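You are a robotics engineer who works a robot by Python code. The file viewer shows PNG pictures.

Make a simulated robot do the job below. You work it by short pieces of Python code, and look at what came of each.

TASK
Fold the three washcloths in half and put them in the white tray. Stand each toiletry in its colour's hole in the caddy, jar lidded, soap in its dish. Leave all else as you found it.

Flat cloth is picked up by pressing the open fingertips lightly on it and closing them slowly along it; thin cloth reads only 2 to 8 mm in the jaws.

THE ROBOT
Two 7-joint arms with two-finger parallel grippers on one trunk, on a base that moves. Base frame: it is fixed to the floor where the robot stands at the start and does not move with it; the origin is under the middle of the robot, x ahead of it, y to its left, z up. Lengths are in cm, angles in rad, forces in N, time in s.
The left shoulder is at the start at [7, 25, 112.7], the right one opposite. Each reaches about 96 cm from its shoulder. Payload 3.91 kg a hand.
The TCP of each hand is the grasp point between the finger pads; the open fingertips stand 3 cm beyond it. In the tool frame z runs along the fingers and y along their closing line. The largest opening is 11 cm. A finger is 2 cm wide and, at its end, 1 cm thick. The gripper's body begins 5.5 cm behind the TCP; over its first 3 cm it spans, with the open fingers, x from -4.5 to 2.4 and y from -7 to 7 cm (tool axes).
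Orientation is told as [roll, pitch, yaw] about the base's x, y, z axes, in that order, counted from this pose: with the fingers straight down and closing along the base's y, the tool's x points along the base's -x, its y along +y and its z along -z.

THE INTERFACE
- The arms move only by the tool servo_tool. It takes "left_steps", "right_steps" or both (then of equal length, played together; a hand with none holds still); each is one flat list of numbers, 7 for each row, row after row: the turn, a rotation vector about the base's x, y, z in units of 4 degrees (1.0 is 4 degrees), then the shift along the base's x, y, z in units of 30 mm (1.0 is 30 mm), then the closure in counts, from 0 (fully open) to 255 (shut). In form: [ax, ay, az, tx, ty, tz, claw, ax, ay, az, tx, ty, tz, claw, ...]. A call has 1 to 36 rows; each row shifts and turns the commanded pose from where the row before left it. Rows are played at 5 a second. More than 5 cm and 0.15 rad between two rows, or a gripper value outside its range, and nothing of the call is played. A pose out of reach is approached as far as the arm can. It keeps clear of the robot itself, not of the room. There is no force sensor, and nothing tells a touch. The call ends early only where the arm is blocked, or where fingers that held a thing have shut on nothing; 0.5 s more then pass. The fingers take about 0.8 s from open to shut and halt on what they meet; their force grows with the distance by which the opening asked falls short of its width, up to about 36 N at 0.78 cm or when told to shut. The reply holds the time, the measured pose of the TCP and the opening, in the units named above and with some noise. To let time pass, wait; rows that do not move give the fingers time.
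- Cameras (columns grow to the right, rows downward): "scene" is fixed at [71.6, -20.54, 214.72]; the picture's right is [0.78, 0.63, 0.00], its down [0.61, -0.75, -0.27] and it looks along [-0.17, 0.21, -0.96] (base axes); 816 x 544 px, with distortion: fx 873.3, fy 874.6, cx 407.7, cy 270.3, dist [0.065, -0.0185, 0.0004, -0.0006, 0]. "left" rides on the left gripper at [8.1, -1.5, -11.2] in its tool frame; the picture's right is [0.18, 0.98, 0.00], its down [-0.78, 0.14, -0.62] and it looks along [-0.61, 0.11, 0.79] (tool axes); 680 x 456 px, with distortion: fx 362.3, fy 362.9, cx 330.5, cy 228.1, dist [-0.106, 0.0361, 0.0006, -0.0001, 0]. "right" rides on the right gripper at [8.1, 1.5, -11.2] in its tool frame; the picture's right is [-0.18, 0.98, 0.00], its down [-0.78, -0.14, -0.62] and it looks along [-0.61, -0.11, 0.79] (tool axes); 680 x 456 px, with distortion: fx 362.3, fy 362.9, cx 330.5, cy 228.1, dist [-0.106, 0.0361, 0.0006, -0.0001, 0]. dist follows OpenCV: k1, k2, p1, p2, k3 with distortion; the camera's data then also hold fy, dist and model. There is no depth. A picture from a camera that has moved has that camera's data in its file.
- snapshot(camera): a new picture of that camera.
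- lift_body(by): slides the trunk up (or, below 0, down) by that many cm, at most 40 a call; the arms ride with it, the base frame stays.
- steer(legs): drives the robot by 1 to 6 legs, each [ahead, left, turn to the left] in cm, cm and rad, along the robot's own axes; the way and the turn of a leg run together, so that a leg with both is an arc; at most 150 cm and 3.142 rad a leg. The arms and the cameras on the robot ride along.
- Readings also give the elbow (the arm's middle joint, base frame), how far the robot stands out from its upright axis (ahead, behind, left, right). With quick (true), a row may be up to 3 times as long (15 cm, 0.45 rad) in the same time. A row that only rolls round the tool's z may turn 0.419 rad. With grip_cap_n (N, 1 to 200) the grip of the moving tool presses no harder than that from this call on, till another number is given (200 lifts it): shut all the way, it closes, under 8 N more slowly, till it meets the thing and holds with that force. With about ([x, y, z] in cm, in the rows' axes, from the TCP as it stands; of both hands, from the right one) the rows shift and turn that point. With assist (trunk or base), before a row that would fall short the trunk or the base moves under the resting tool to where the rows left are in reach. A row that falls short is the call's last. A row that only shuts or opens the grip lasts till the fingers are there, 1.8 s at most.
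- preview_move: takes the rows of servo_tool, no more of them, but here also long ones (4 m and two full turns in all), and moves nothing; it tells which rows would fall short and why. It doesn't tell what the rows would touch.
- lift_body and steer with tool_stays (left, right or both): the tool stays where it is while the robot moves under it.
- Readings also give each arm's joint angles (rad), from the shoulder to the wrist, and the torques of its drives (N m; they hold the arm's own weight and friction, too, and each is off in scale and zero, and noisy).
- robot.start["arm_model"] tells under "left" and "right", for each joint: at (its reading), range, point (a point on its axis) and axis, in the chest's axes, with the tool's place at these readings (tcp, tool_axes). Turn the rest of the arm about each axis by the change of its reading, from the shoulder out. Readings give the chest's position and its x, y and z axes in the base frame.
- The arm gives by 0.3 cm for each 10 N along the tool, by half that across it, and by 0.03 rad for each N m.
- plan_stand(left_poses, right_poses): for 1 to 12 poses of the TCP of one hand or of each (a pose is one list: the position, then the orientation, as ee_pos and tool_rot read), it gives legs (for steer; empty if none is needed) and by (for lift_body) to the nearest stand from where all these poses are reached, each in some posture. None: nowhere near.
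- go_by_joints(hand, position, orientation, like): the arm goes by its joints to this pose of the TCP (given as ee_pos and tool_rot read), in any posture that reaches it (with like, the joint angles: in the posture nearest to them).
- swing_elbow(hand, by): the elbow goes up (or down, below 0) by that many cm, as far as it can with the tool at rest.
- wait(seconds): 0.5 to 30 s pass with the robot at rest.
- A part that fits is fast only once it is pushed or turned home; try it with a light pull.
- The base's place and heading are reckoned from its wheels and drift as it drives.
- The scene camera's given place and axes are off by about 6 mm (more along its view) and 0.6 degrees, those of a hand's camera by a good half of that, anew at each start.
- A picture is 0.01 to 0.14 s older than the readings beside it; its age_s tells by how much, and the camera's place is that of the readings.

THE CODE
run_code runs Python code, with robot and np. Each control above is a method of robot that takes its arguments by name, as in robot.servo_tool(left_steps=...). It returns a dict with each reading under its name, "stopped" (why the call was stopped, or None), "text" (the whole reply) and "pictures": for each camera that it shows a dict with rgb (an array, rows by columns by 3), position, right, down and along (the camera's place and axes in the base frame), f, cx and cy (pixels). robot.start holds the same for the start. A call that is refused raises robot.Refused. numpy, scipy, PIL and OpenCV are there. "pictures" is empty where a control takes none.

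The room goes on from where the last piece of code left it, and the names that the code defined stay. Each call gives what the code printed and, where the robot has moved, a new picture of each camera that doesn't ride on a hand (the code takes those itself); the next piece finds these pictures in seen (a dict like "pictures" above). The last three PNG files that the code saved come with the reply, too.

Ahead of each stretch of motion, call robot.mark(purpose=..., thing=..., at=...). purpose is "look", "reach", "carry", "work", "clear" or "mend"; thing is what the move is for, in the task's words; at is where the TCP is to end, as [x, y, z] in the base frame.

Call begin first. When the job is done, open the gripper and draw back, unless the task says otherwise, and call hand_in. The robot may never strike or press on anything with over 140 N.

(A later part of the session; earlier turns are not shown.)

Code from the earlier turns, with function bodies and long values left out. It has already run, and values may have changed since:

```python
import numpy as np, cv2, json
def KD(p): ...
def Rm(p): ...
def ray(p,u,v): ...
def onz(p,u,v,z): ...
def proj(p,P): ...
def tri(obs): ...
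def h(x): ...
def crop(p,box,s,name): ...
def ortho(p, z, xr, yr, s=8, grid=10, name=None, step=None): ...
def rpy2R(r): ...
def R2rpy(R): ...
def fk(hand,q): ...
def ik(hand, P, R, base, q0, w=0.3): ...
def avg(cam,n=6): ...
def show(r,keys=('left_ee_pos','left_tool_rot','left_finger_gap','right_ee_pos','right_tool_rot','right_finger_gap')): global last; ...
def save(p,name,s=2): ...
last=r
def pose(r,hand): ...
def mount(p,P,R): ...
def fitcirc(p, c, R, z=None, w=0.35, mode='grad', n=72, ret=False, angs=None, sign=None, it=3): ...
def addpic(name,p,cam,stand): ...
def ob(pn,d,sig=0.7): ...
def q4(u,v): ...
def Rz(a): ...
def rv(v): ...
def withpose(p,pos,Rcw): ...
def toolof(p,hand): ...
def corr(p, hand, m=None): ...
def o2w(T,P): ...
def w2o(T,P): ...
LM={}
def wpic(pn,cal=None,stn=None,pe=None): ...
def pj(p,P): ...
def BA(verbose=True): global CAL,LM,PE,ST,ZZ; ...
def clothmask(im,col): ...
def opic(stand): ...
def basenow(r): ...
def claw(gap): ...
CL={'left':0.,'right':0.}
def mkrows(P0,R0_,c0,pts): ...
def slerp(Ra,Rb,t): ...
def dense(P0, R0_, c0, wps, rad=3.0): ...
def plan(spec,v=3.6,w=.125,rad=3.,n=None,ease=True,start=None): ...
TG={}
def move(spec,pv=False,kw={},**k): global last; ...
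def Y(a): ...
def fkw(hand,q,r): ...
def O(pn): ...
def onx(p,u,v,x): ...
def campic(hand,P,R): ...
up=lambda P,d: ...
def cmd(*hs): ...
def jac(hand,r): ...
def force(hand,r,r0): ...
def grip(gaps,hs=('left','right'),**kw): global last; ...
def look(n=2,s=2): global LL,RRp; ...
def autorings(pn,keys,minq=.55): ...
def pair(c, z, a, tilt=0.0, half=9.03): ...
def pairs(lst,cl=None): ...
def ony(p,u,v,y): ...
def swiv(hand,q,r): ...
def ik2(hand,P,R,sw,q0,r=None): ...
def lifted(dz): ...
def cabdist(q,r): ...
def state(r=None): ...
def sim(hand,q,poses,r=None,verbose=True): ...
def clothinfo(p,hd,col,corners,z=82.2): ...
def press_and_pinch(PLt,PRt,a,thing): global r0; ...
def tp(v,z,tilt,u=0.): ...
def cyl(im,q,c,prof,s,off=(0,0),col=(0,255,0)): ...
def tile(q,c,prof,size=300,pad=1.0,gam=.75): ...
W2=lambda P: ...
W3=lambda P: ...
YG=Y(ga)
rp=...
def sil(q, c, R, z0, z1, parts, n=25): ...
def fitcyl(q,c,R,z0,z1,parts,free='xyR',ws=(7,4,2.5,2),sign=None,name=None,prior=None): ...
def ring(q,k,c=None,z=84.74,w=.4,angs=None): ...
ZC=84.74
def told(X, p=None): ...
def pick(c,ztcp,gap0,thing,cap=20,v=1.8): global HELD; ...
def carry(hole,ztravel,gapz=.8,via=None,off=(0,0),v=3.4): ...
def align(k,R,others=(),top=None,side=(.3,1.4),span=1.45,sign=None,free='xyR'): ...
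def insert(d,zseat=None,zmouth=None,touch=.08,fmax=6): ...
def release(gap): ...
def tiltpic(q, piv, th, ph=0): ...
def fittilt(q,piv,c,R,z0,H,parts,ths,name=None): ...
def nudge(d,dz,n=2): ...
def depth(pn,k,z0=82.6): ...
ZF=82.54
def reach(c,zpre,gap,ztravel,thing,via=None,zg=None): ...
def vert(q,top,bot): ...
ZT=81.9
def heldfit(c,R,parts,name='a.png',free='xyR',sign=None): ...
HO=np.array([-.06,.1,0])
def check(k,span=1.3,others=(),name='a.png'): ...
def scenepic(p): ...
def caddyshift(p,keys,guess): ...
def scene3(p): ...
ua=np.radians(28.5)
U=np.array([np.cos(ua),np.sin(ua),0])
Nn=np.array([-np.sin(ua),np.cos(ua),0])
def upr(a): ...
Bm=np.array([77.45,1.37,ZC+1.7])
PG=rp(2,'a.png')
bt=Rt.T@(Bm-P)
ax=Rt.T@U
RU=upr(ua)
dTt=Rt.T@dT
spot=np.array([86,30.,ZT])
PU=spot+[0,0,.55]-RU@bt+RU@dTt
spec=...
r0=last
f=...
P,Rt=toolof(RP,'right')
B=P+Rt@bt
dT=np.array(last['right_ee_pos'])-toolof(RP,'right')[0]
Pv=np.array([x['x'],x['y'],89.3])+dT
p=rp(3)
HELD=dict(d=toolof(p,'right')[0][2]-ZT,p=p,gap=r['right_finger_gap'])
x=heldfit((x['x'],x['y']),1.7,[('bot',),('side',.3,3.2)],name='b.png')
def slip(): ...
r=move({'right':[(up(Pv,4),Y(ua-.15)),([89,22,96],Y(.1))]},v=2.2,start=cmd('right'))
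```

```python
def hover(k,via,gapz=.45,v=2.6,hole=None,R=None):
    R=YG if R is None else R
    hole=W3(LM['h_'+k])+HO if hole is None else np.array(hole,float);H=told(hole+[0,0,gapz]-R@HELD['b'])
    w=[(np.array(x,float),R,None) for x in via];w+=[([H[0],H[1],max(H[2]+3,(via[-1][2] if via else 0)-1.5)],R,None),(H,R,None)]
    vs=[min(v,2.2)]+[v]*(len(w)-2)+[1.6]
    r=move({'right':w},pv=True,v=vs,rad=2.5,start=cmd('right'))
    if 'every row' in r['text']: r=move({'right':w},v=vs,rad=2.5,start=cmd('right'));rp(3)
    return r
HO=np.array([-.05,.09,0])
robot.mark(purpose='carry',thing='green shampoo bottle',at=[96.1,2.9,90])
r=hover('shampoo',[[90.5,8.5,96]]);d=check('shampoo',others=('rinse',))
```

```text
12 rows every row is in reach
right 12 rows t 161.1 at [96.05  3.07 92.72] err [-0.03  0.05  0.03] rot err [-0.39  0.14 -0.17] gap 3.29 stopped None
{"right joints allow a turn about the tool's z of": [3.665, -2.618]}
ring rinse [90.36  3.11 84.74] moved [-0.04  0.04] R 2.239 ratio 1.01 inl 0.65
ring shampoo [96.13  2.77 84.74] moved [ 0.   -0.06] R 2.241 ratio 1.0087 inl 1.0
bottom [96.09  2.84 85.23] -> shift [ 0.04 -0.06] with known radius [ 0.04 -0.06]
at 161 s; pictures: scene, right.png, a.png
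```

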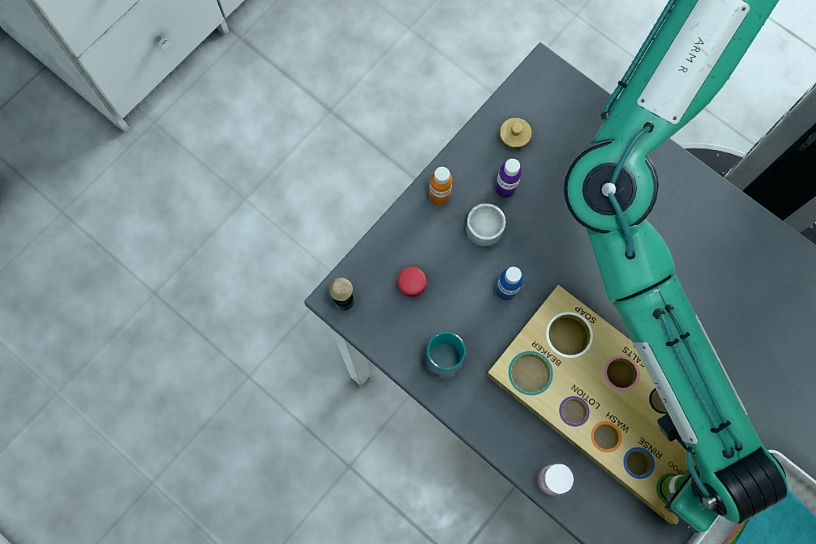

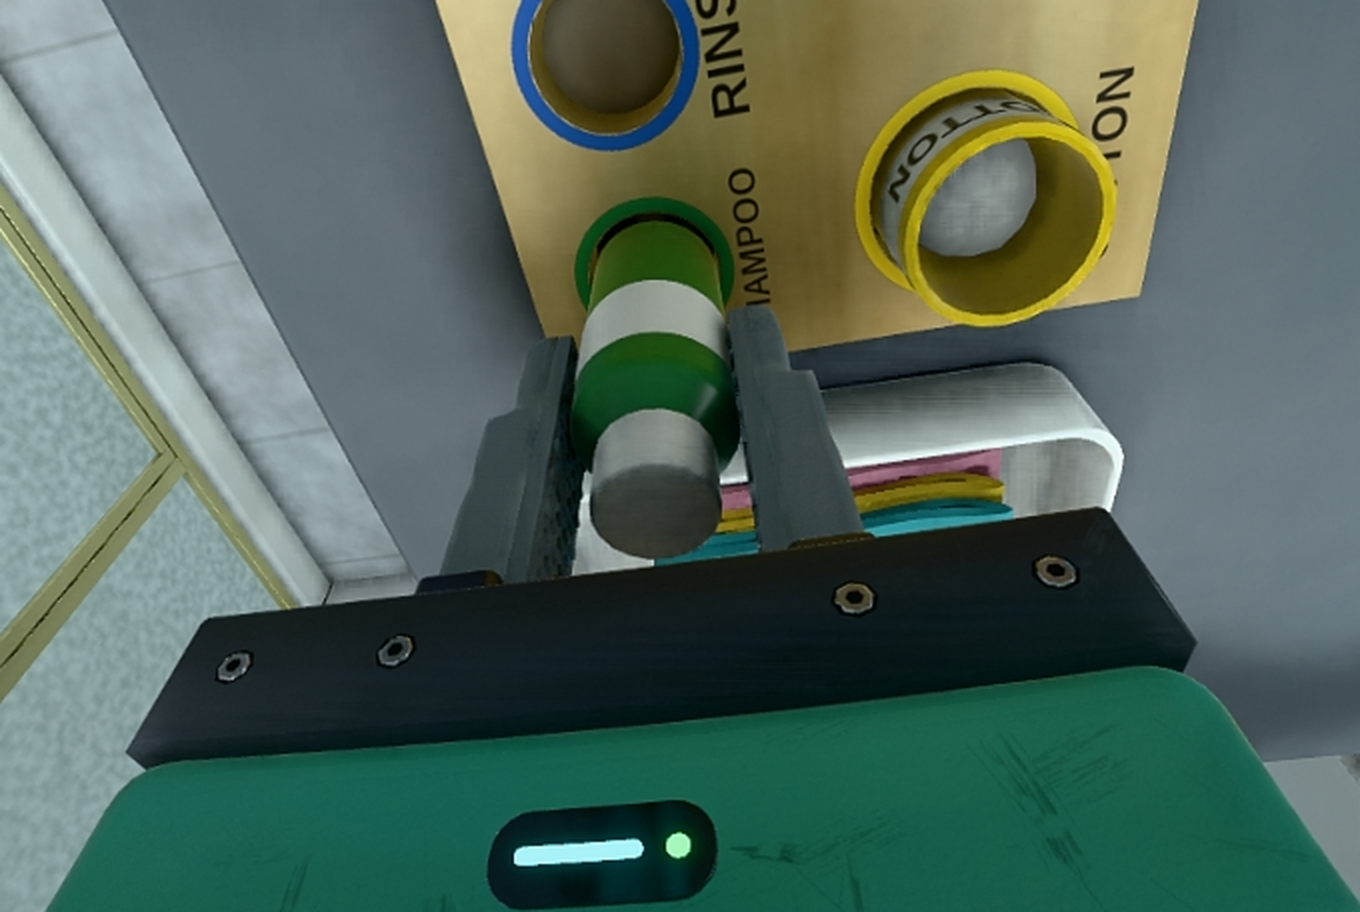

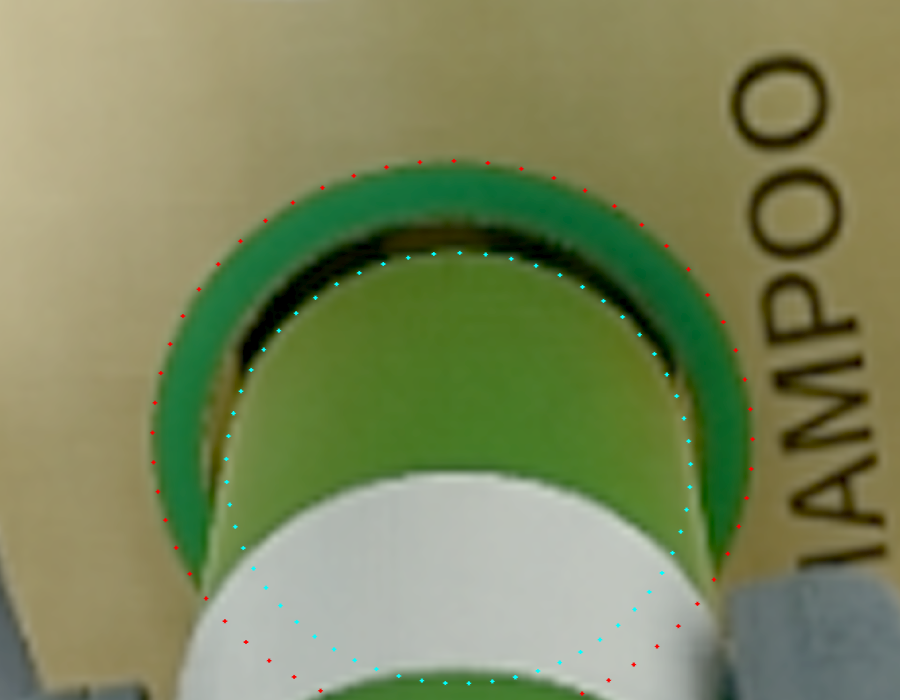

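```python
r=nudge([.02,-.06],-.28);rp(3);d=check('shampoo')
```

```text
right 2 rows t 161.7 at [96.08  3.   92.47] err [-0.02  0.04  0.06] rot err [-0.28  0.14 -0.23] gap 3.29 stopped None
{"right joints allow a turn about the tool's z of": [3.665, -2.618]}
ring shampoo [96.15  2.8  84.74] moved [ 0.02 -0.03] R 2.24 ratio 1.0079 inl 1.0
bottom [96.11  2.79 84.98] -> shift [0.04 0.02] with known radius [0.04 0.02]
at 162 s; pictures: scene, right.png, a.png
```

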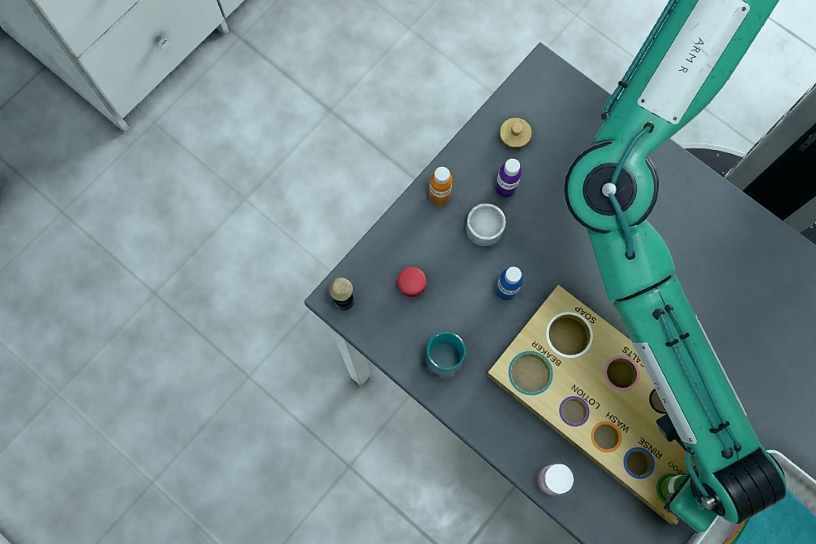

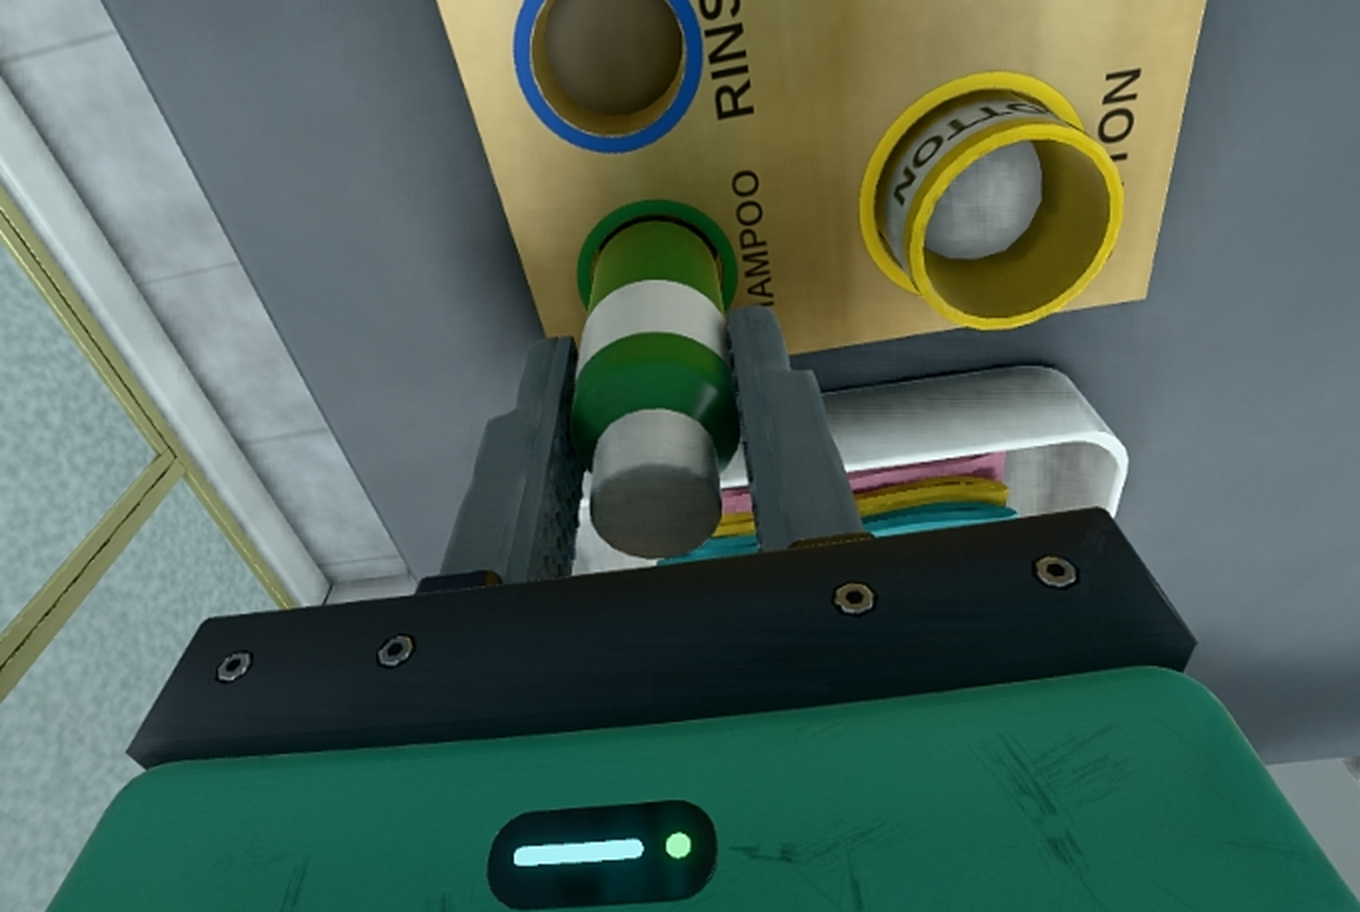

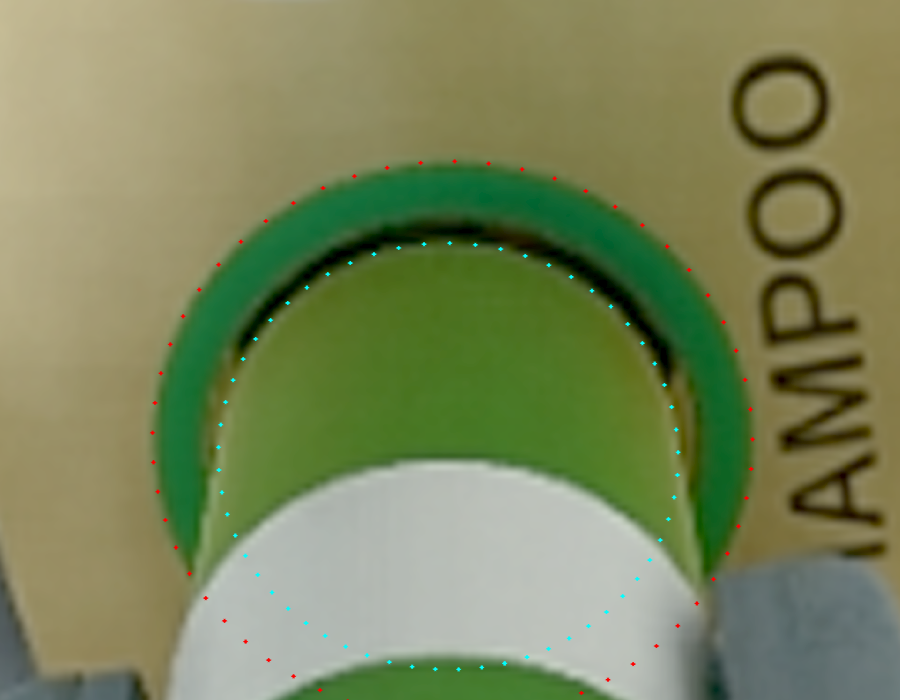

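```python
def seat(d,zseat=None,zmouth=None,touch=0.0,fmax=4.5,into=.3):
    zb=HELD['zb'];zmouth=ZC if zmouth is None else zmouth;zseat=ZF if zseat is None else zseat
    r0=last;e0=last['right_ee_pos'][2]-TG['right'][0][2]
    r=nudge(d,-(zb-(zmouth-into)));f=force('right',r,r0);e=r['right_ee_pos'][2]-TG['right'][0][2]-e0;print('mouth force',f,'held back',round(e,2))
    if f[2]>fmax or e>.15: rp(2);return False
    r=move({'right':[(up(TG['right'][0],-(zmouth-into-zseat)-touch),TG['right'][1])]},v=.8,start=cmd('right'));f=force('right',r,r0);e=r['right_ee_pos'][2]-TG['right'][0][2]-e0;print('seat force',f,'held back',round(e,2))
    return e<.4
ok=seat([.02,.01]);print(ok)
if ok:
    rp(1,'a.png');robot.mark(purpose='clear',thing='green shampoo bottle',at=[96.1,2.9,96]);release(4.6)
rp(2);
```

```text
right 2 rows t 162.4 at [96.08  3.06 91.83] err [-0.04  0.09 -0.04] rot err [-0.28  0.14 -0.23] gap 3.29 stopped None
{"right joints allow a turn about the tool's z of": [3.665, -2.618]}
mouth force [ 1.02 -0.98 -1.59] held back -0.1
right 4 rows t 163.5 at [96.09  3.02 90.2 ] err [-0.03  0.05  0.23] rot err [-0.51  0.15 -0.23] gap 3.29 stopped None
{"right joints allow a turn about the tool's z of": [3.665, -2.618]}
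seat force [ 0.15 -1.84  5.72] held back 0.17
True
right t 164.4 at [96.12, 3.01, 89.98] gap 4.6 stopped None
at 164 s; pictures: scene, a.png, right.png
```

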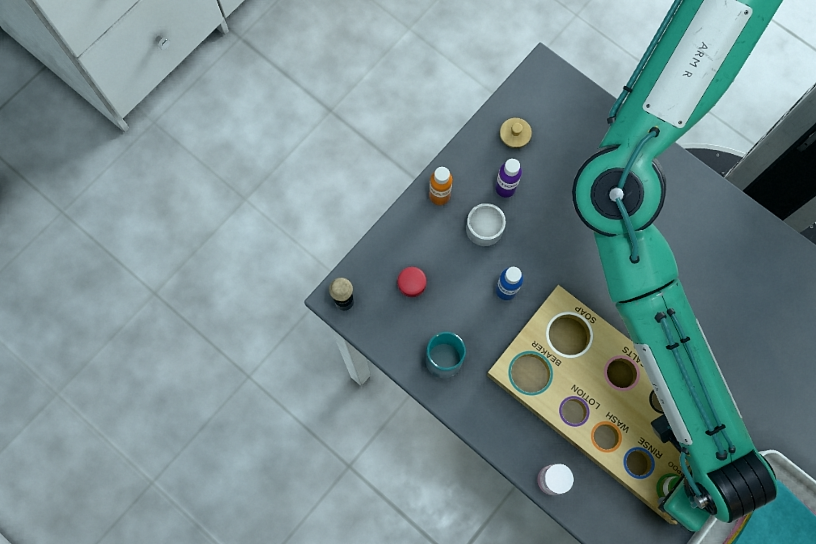

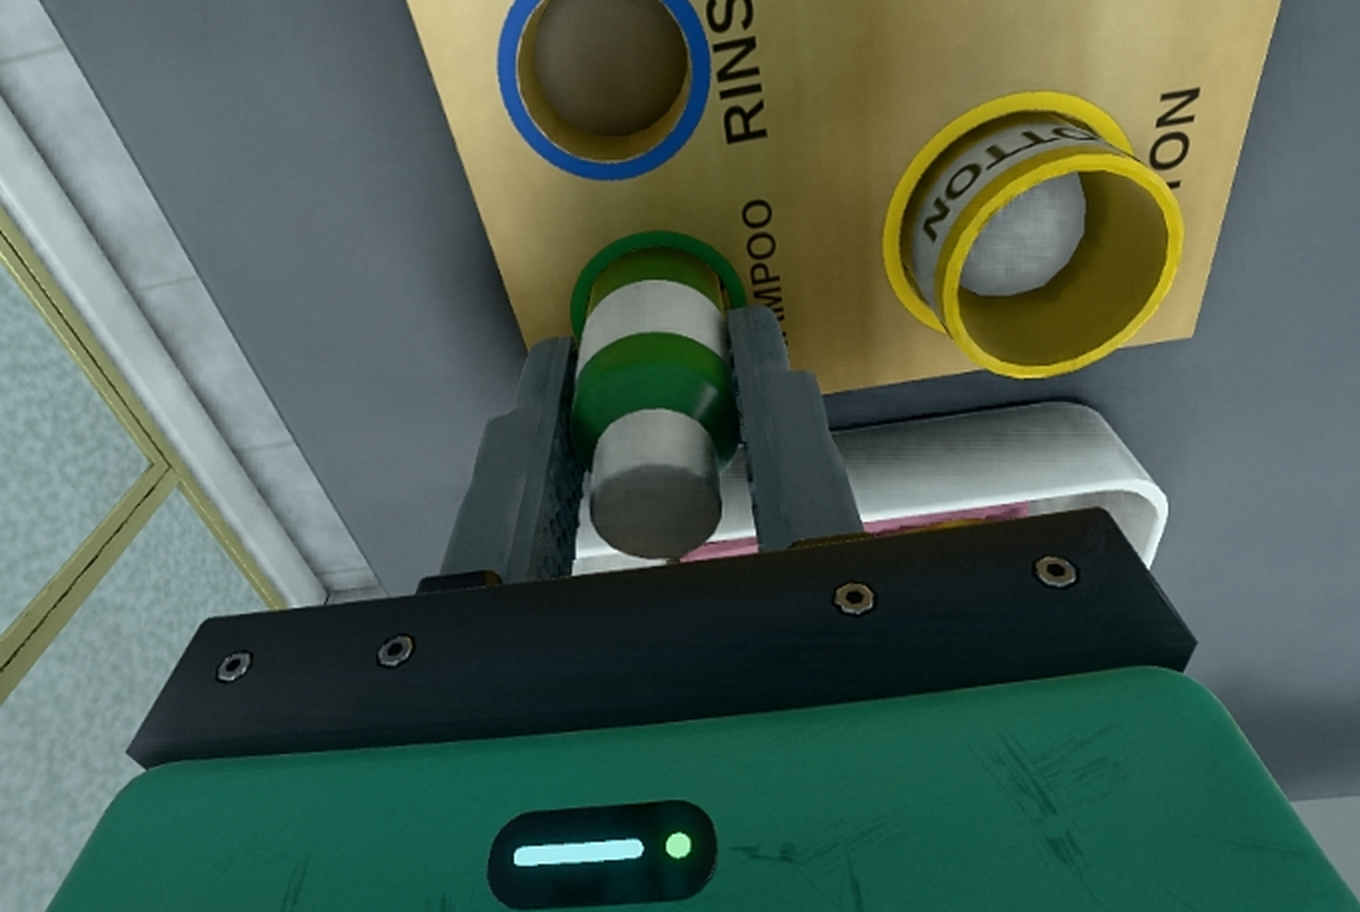

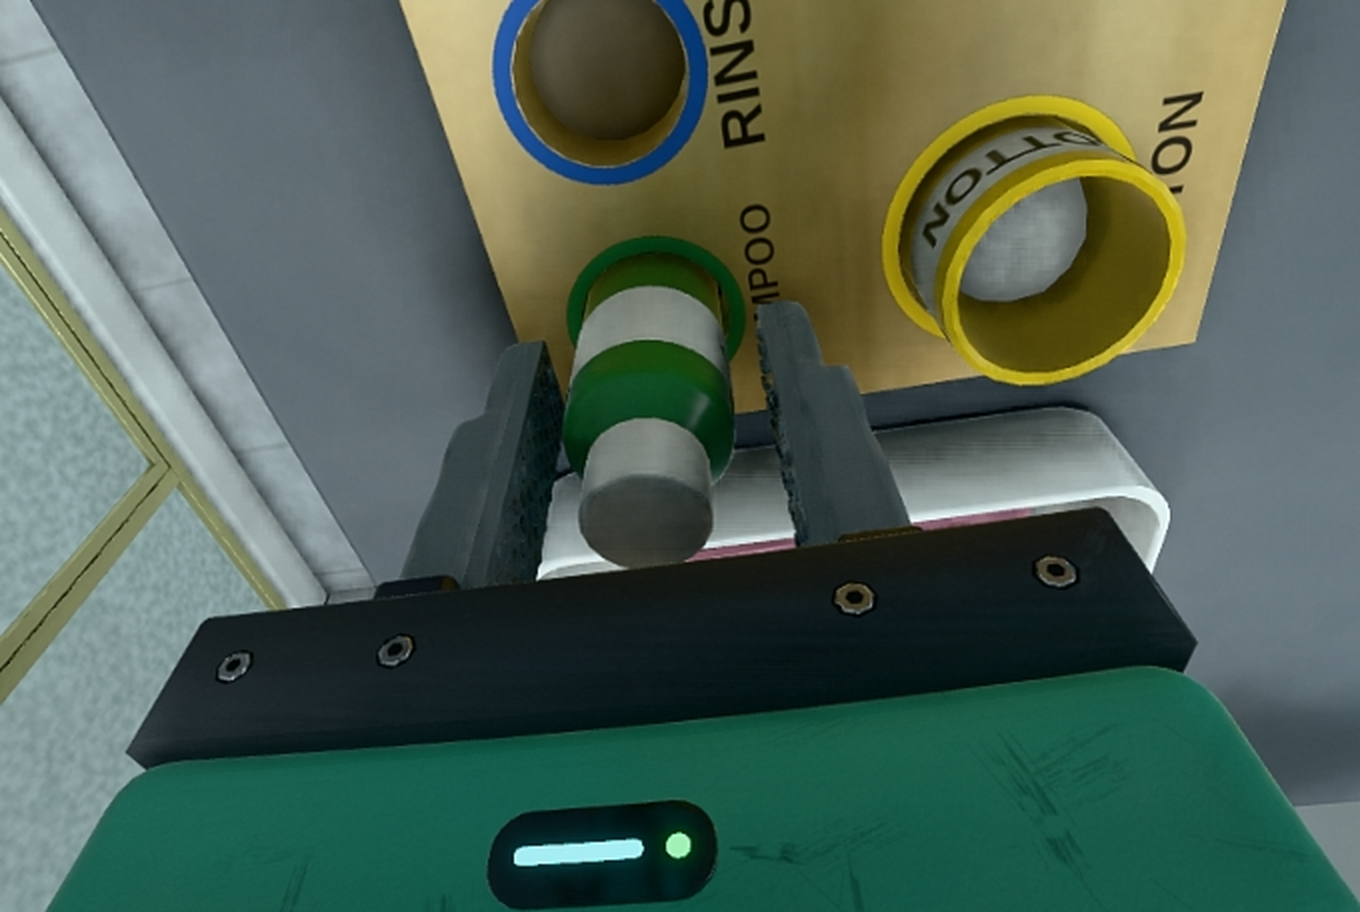

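```python
ZF=82.63
def bottle(name,k,thing,via_go=None,via=None,zt=96.2):
    g=W3(LM[name]);r=reach(g,95.2,5.4,95.6,thing,via=via_go,zg=89.3)
    q=corr(RP,'right');xb=fitcyl(q,g,1.7,ZT,88,[('bot',),('side',.4,3.3)],ws=(6,3,2))
    if abs(xb['R']-1.7)>.05 or np.hypot(xb['x']-g[0],xb['y']-g[1])>.6: print('bad fit');return None
    r=pick((xb['x'],xb['y']),89.3,5.4,thing,cap=200,v=2.4)
    x=heldfit((xb['x'],xb['y']),1.7,[('bot',),('side',.3,3.2)],name='b.png')
    if not(3.1<HELD['gap']<3.5 and np.linalg.norm(HELD['off'])<.3 and abs(x['R']-1.7)<.04): print('bad grip');return None
    hole=W3(LM['h_'+k])+HO;robot.mark(purpose='carry',thing=thing,at=[float(hole[0]),float(hole[1]),90.2])
    P0=TG['right'][0];r=hover(k,[[P0[0],P0[1],zt]]+(via or []),v=2.8)
    if r['stopped']: return None
    return check(k)
HO=np.array([-.04,.05,0])
d=bottle('blue','rinse','blue rinse bottle',zt=95.5)
```

```text
12 rows every row is in reach
right 12 rows t 167.9 at [60.09 14.02 95.27] err [-0.03  0.03  0.  ] rot err [-0.39  0.2  -0.23] gap 5.5 stopped None
{"right joints allow a turn about the tool's z of": [3.665, -2.618]}
fit {'x': 60.082, 'y': 13.921, 'R': 1.68, 'b': 81.9, 't': 88.0} inliers 41 / 49 rms 0.09
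right 4 rows t 169.1 at [60.12 14.14 89.38] err [0.04 0.09 0.01] rot err [-0.02 -0.23  0.29] gap 5.5 stopped None
{"right joints allow a turn about the tool's z of": [4.712, -2.618]}
right t 169.6 at [60.1, 14.13, 89.39] gap 3.29 stopped None
held 7.449254534368208 tcp [60.09 14.   89.35]
fit {'x': 60.069, 'y': 14.008, 'R': 1.69, 'b': 81.9, 't': 86.9} inliers 44 / 49 rms 0.1
off [-0.02  0.01]
17 rows every row is in reach
right 17 rows t 174.2 at [90.42  3.28 92.8 ] err [0.   0.02 0.09] rot err [ 0.1  -0.24  0.29] gap 3.29 stopped None
{"right joints allow a turn about the tool's z of": [3.84, -2.618]}
ring rinse [90.33  3.1  84.74] moved [-0.03 -0.02] R 2.244 ratio 1.0121 inl 1.0
bottom [90.39  3.15 85.28] -> shift [-0.06 -0.04] with known radius [-0.07 -0.04]
at 174 s; pictures: scene, b.png, right.png, a.png
```

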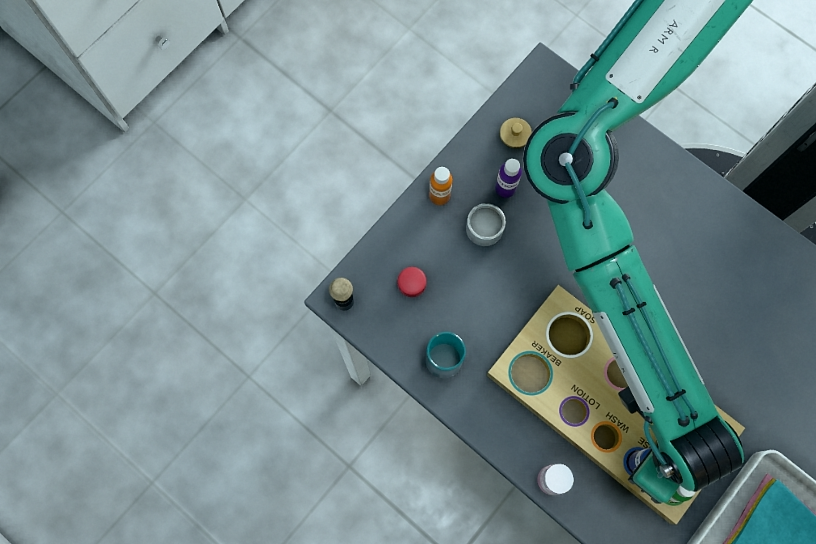

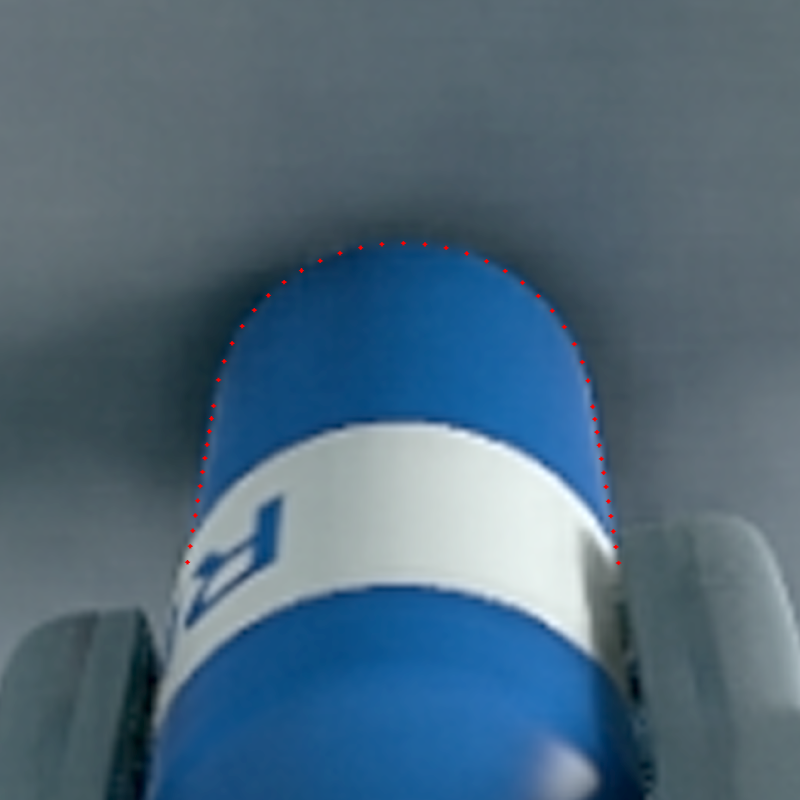

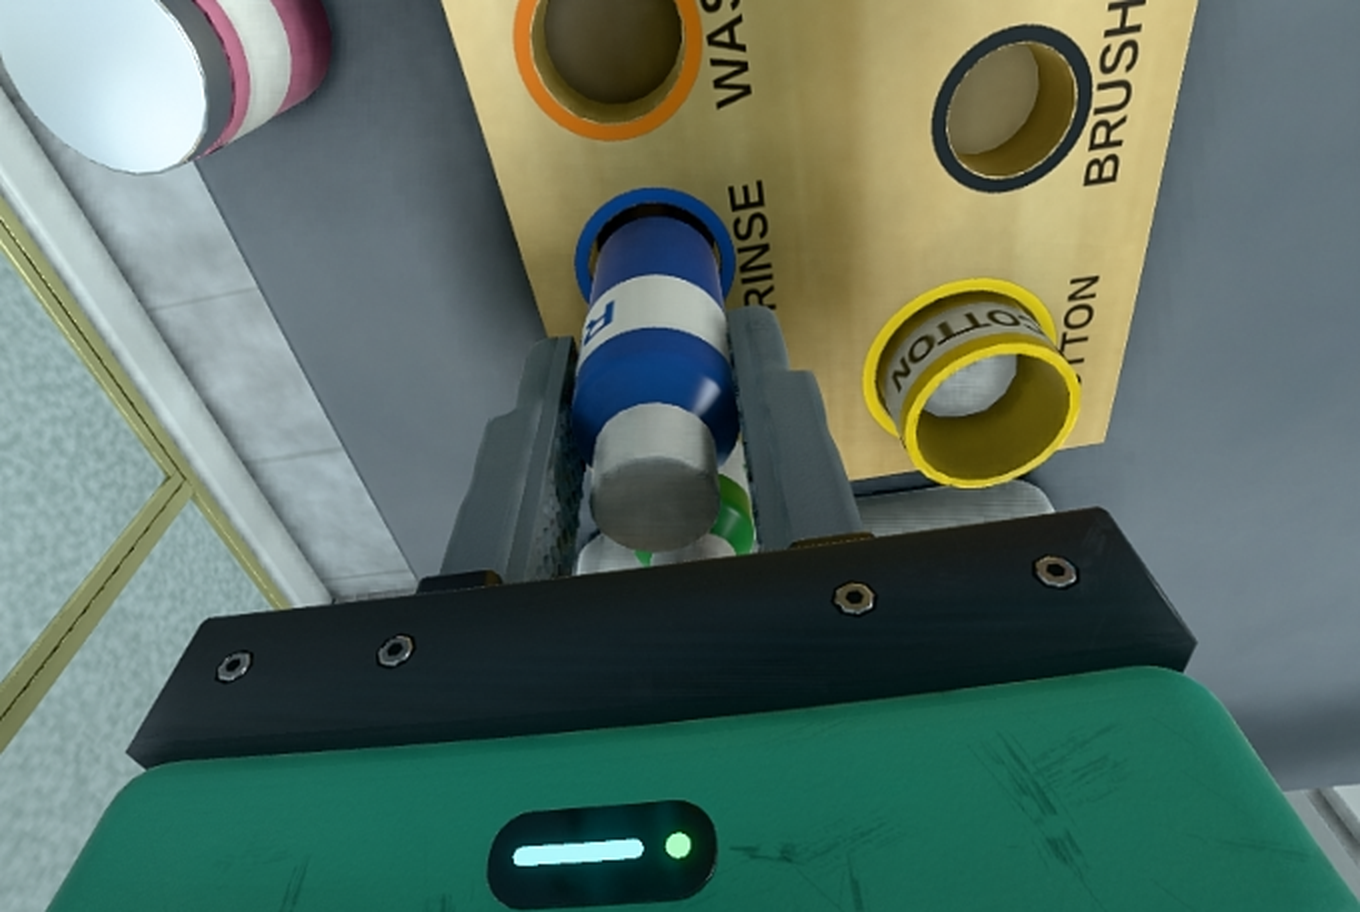

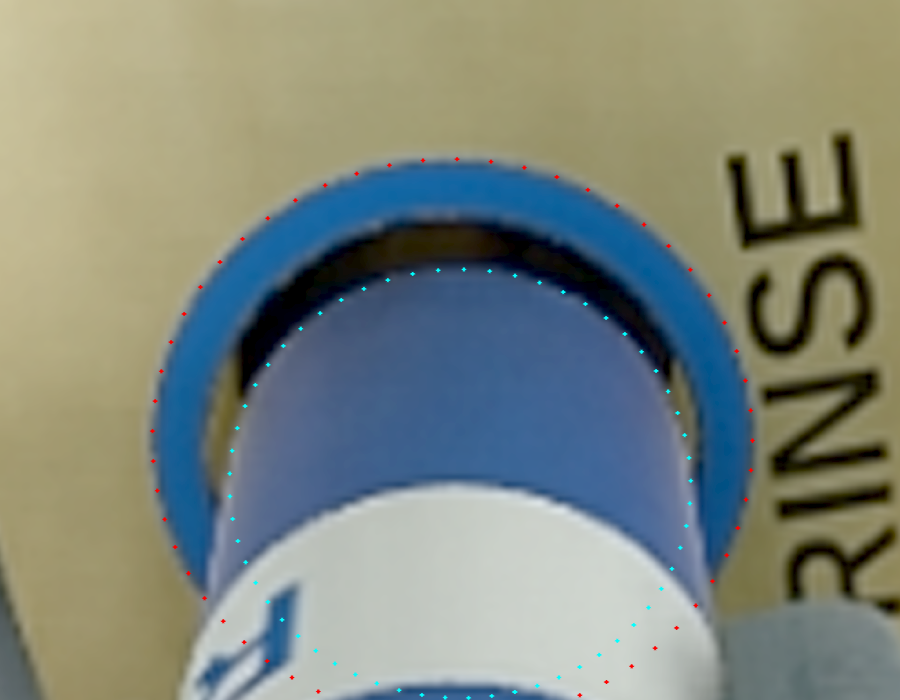

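```python
def finish(k,d,thing,gapopen,tol=.065,**kw):
    b=np.array([-.03,0])
    if np.linalg.norm(d+b)>.035:
        nudge(d+b,-(HELD['zb']-85.0));rp(3);d=check(k)
    if np.linalg.norm(d+b)>tol: print('still off');return False
    ok=seat((d+b)*.8,**kw)
    if ok:
        P=TG['right'][0];robot.mark(purpose='clear',thing=thing,at=[float(P[0]),float(P[1]),95.6]);release(gapopen)
    rp(1);print('done',ok);return ok
ok=finish('rinse',d,'blue rinse bottle',4.6)
```

```text
right 2 rows t 174.8 at [90.4   3.28 92.49] err [0.08 0.07 0.06] rot err [ 0.22 -0.19  0.29] gap 3.29 stopped None
{"right joints allow a turn about the tool's z of": [3.84, -2.618]}
ring rinse [90.3   3.17 84.74] moved [-0.06  0.05] R 2.232 ratio 1.007 inl 1.0
bottom [90.35  3.18 84.98] -> shift [-0.06 -0.01] with known radius [-0.06 -0.01]
still off
at 175 s; pictures: scene, right.png, a.png
```

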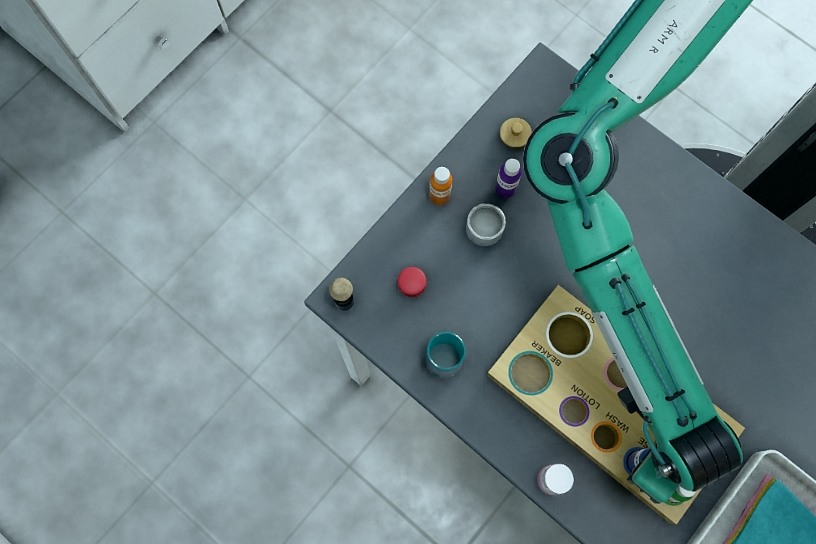

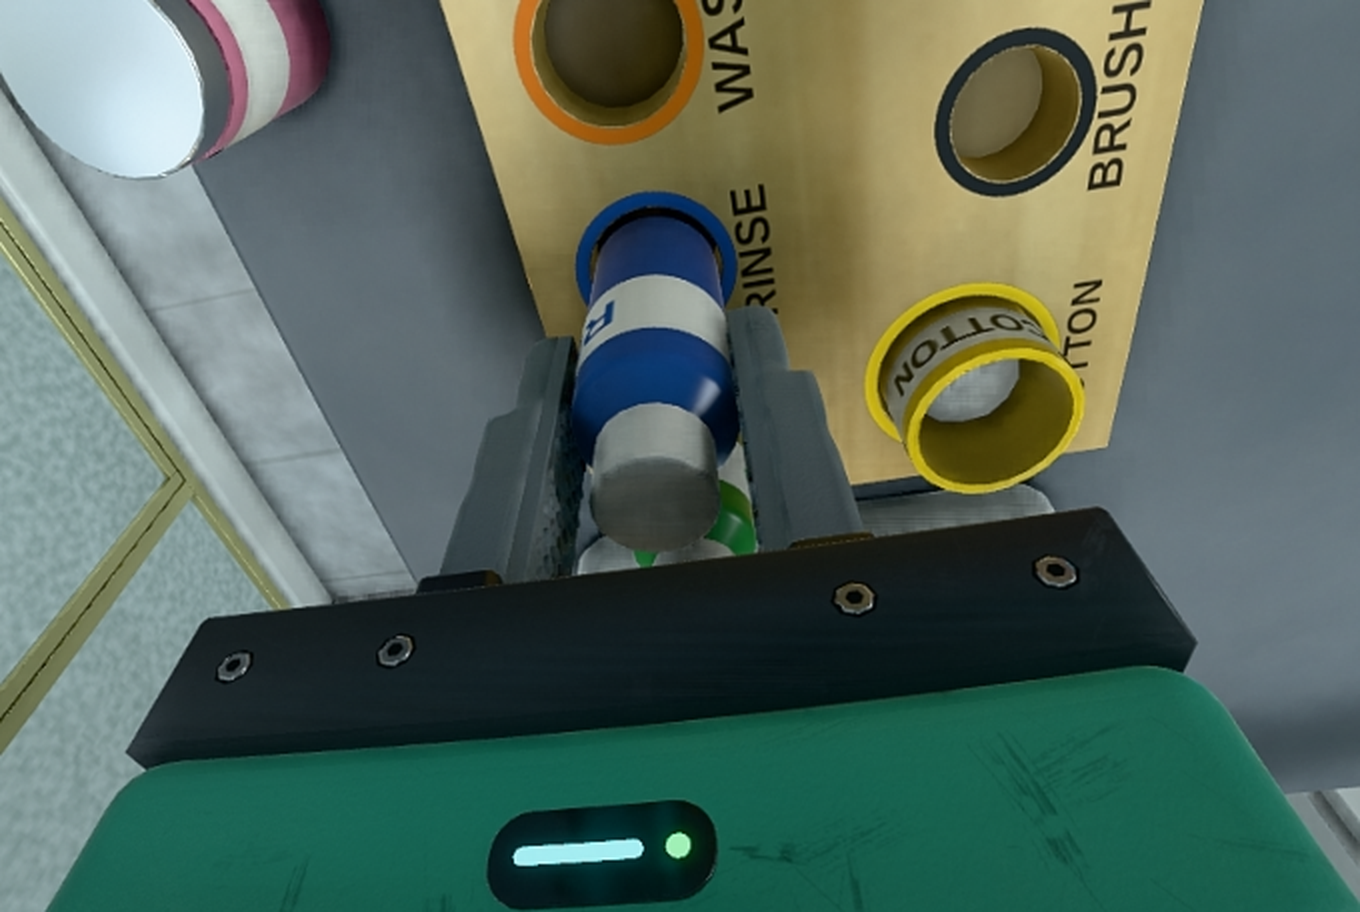

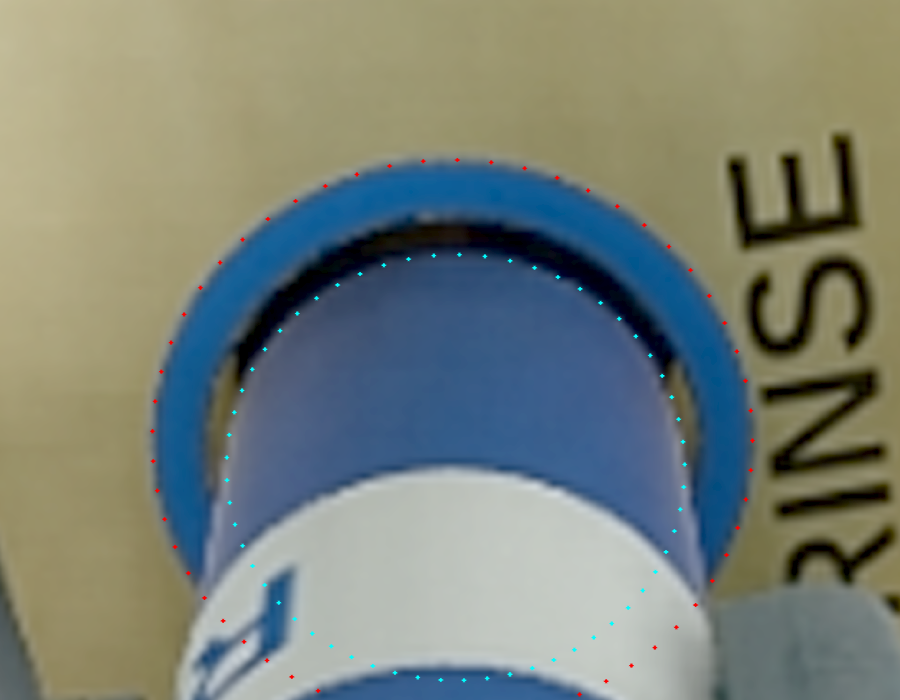

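```python
def finish(k,d,thing,gapopen,tol=.06,zlow=84.98,**kw):
    b=np.array([-.03,0])
    for i in range(3):
        if np.linalg.norm(d+b)<=(.035 if HELD['zb']>zlow+.12 else tol): break
        nudge(d+b,-max(0.02,HELD['zb']-zlow),n=1 if HELD['zb']<zlow+.12 else 2);rp(3);d=check(k)
    if np.linalg.norm(d+b)>tol: print('still off');return False
    ok=seat((d+b)*.8,**kw)
    if ok:
        P=TG['right'][0];robot.mark(purpose='clear',thing=thing,at=[float(P[0]),float(P[1]),95.6]);release(gapopen)
    rp(1);print('done',ok);return ok
ok=finish('rinse',np.array([-.06,-.01]),'blue rinse bottle',4.6)
```

```text
right 1 rows t 175.5 at [90.28  3.23 92.44] err [0.05 0.03 0.03] rot err [ 0.1  -0.18  0.29] gap 3.29 stopped None
{"right joints allow a turn about the tool's z of": [3.84, -2.618]}
ring rinse [90.33  3.18 84.74] moved [-0.03  0.06] R 2.24 ratio 1.0104 inl 1.0
bottom [90.25  3.12 84.93] -> shift [0.08 0.06] with known radius [0.07 0.06]
right 1 rows t 175.7 at [90.27  3.24 92.44] err [-0.   -0.03  0.05] rot err [ 0.1  -0.18  0.29] gap 3.29 stopped None
{"right joints allow a turn about the tool's z of": [3.84, -2.618]}
ring rinse [90.38  3.13 84.74] moved [0.02 0.01] R 2.242 ratio 1.0115 inl 1.0
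bottom [90.24  3.13 84.93] -> shift [0.13 0.01] with known radius [0.12 0.01]
right 1 rows t 176.3 at [90.43  3.27 92.39] err [ 0.06 -0.    0.02] rot err [ 0.22 -0.19  0.29] gap 3.29 stopped None
{"right joints allow a turn about the tool's z of": [3.84, -2.618]}
ring rinse [90.4   3.15 84.74] moved [0.04 0.03] R 2.231 ratio 1.0063 inl 1.0
bottom [90.4   3.16 84.88] -> shift [-0.   -0.01] with known radius [-0.01 -0.01]
right 2 rows t 177.0 at [90.43  3.31 91.99] err [0.09 0.04 0.06] rot err [ 0.22 -0.19  0.29] gap 3.29 stopped None
{"right joints allow a turn about the tool's z of": [3.84, -2.618]}
mouth force [ 1.35 -0.71 -1.  ] held back 0.04
right 4 rows t 178.1 at [90.44  3.3  90.34] err [0.1  0.03 0.22] rot err [ 0.22 -0.19  0.29] gap 3.29 stopped None
{"right joints allow a turn about the tool's z of": [3.84, -2.618]}
seat force [ 0.05 -0.28  2.72] held back 0.2
right t 178.8 at [90.46, 3.31, 90.22] gap 4.58 stopped None
done True
at 179 s; pictures: scene, a.png, right.png
```

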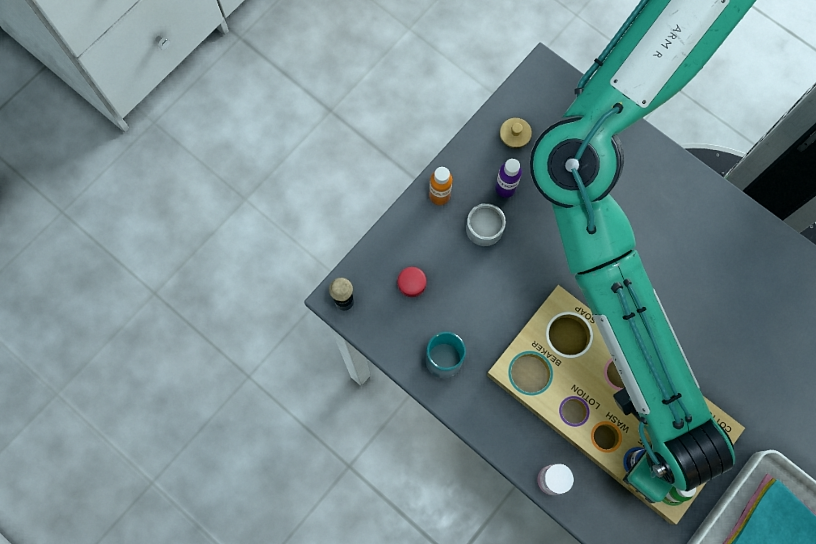

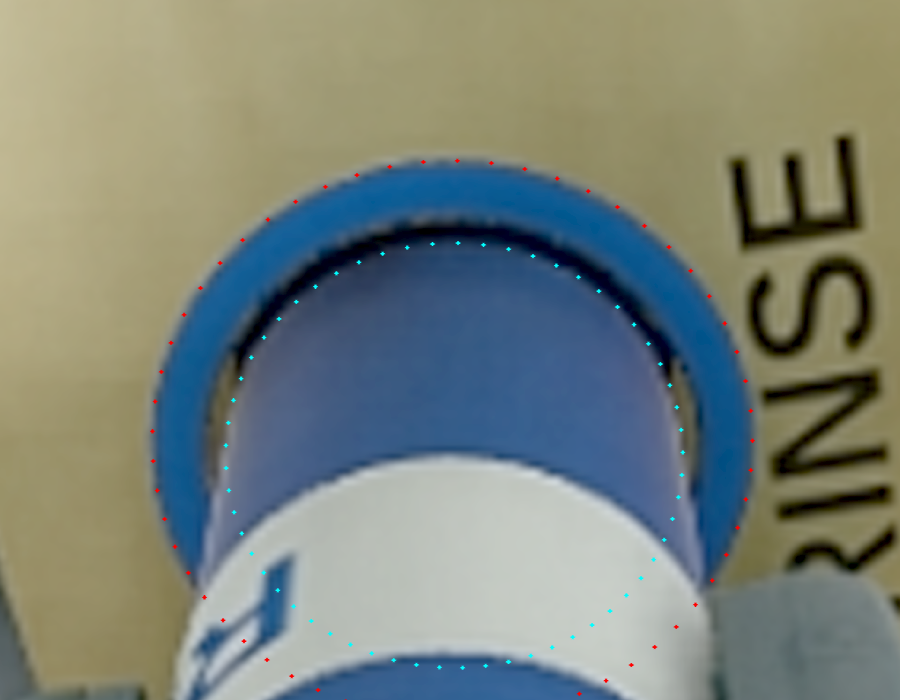

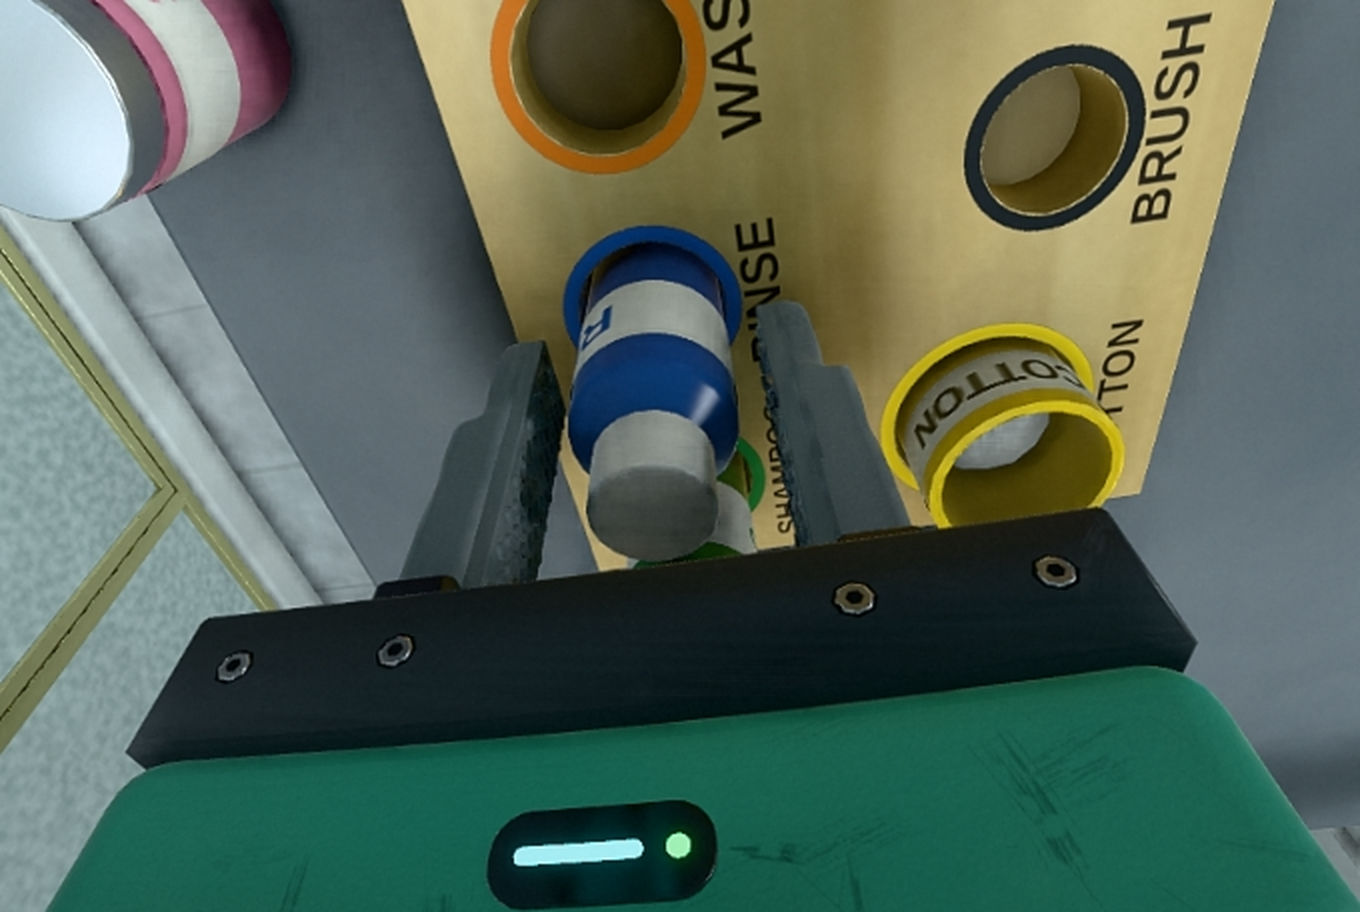

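```python
def nudge(d,dz,n=2,settle=False):
    global last
    P=TG['right'][0]+[d[0],d[1],dz];rows=[0,0,0,d[0]/3/n,d[1]/3/n,dz/3/n,CL['right']]*n
    r=robot.servo_tool(right_steps=[float(v) for v in rows]);TG['right']=[P,TG['right'][1],CL['right']]
    if settle and not r['stopped']: r=robot.wait(seconds=.5)
    last=r;print('nudge t',r['clock'],'at',r['right_ee_pos'],'err',np.array(r['right_ee_pos'])-P,'gap',r['right_finger_gap'],r['stopped']);return r
def finish(k,d,thing,gapopen,tol=.065,zlow=84.98,**kw):
    b=np.array([-.02,0])
    for i in range(2):
        if np.linalg.norm(d+b)<=(.04 if HELD['zb']>zlow+.12 else tol): break
        nudge(d+b,-max(0.02,HELD['zb']-zlow),n=1,settle=True);rp(3);d=check(k)
    if np.linalg.norm(d+b)>tol: print('still off');return False
    ok=seat((d+b)*.8,**kw)
    if ok:
        P=TG['right'][0];robot.mark(purpose='clear',thing=thing,at=[float(P[0]),float(P[1]),95.6]);release(gapopen)
    rp(1);print('done',ok);return ok
HO=np.array([-.05,.03,0])
d=bottle('orange','wash','orange wash bottle',zt=95.8)
if d is not None and np.linalg.norm(d)<.35: ok=finish('wash',d,'orange wash bottle',4.6)
```

```text
16 rows every row is in reach
right 16 rows t 183.2 at [42.56 20.75 95.4 ] err [0.18 0.09 0.13] rot err [ 0.22 -0.13  0.4 ] gap 5.47 stopped None
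{"right joints allow a turn about the tool's z of": [3.84, -2.094]}
fit {'x': 42.41, 'y': 20.517, 'R': 1.693, 'b': 81.9, 't': 88.0} inliers 46 / 49 rms 0.13
right 4 rows t 184.4 at [42.39 20.6  89.28] err [-0.02 -0.05 -0.09] rot err [ 0.01  0.17 -0.23] gap 5.47 stopped None
{"right joints allow a turn about the tool's z of": [3.84, -2.269]}
right t 185.2 at [42.4, 20.58, 89.38] gap 3.29 stopped None
held 7.436613310310648 tcp [42.36 20.44 89.34]
fit {'x': 42.386, 'y': 20.497, 'R': 1.692, 'b': 81.9, 't': 86.9} inliers 44 / 49 rms 0.21
off [0.03 0.05]
22 rows every row is in reach
right 22 rows t 190.7 at [84.41  3.52 92.61] err [-0.1   0.01 -0.09] rot err [-0.24 -0.1  -0.06] gap 3.29 stopped None
{"right joints allow a turn about the tool's z of": [4.014, -2.618]}
ring wash [84.54  3.48 84.74] moved [-0.01  0.06] R 2.253 ratio 1.0132 inl 1.0
bottom [84.47  3.39 85.09] -> shift [0.07 0.09] with known radius [0.06 0.09]
nudge t 191.6 at [84.37, 3.57, 92.47] err [-0.19 -0.04 -0.12] gap 3.29 None
ring wash [84.57  3.46 84.74] moved [0.02 0.04] R 2.254 ratio 1.0137 inl 1.0
bottom [84.42  3.46 84.98] -> shift [0.16 0.  ] with known radius [0.14 0.01]
nudge t 192.6 at [84.58, 3.59, 92.44] err [-0.11 -0.02 -0.13] gap 3.29 None
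ring wash [84.56  3.46 84.74] moved [0.01 0.04] R 2.25 ratio 1.0119 inl 1.0
bottom [84.64  3.47 84.95] -> shift [-0.07 -0.  ] with known radius [-0.09 -0.  ]
still off
at 193 s; pictures: scene, b.png, right.png, a.png
```

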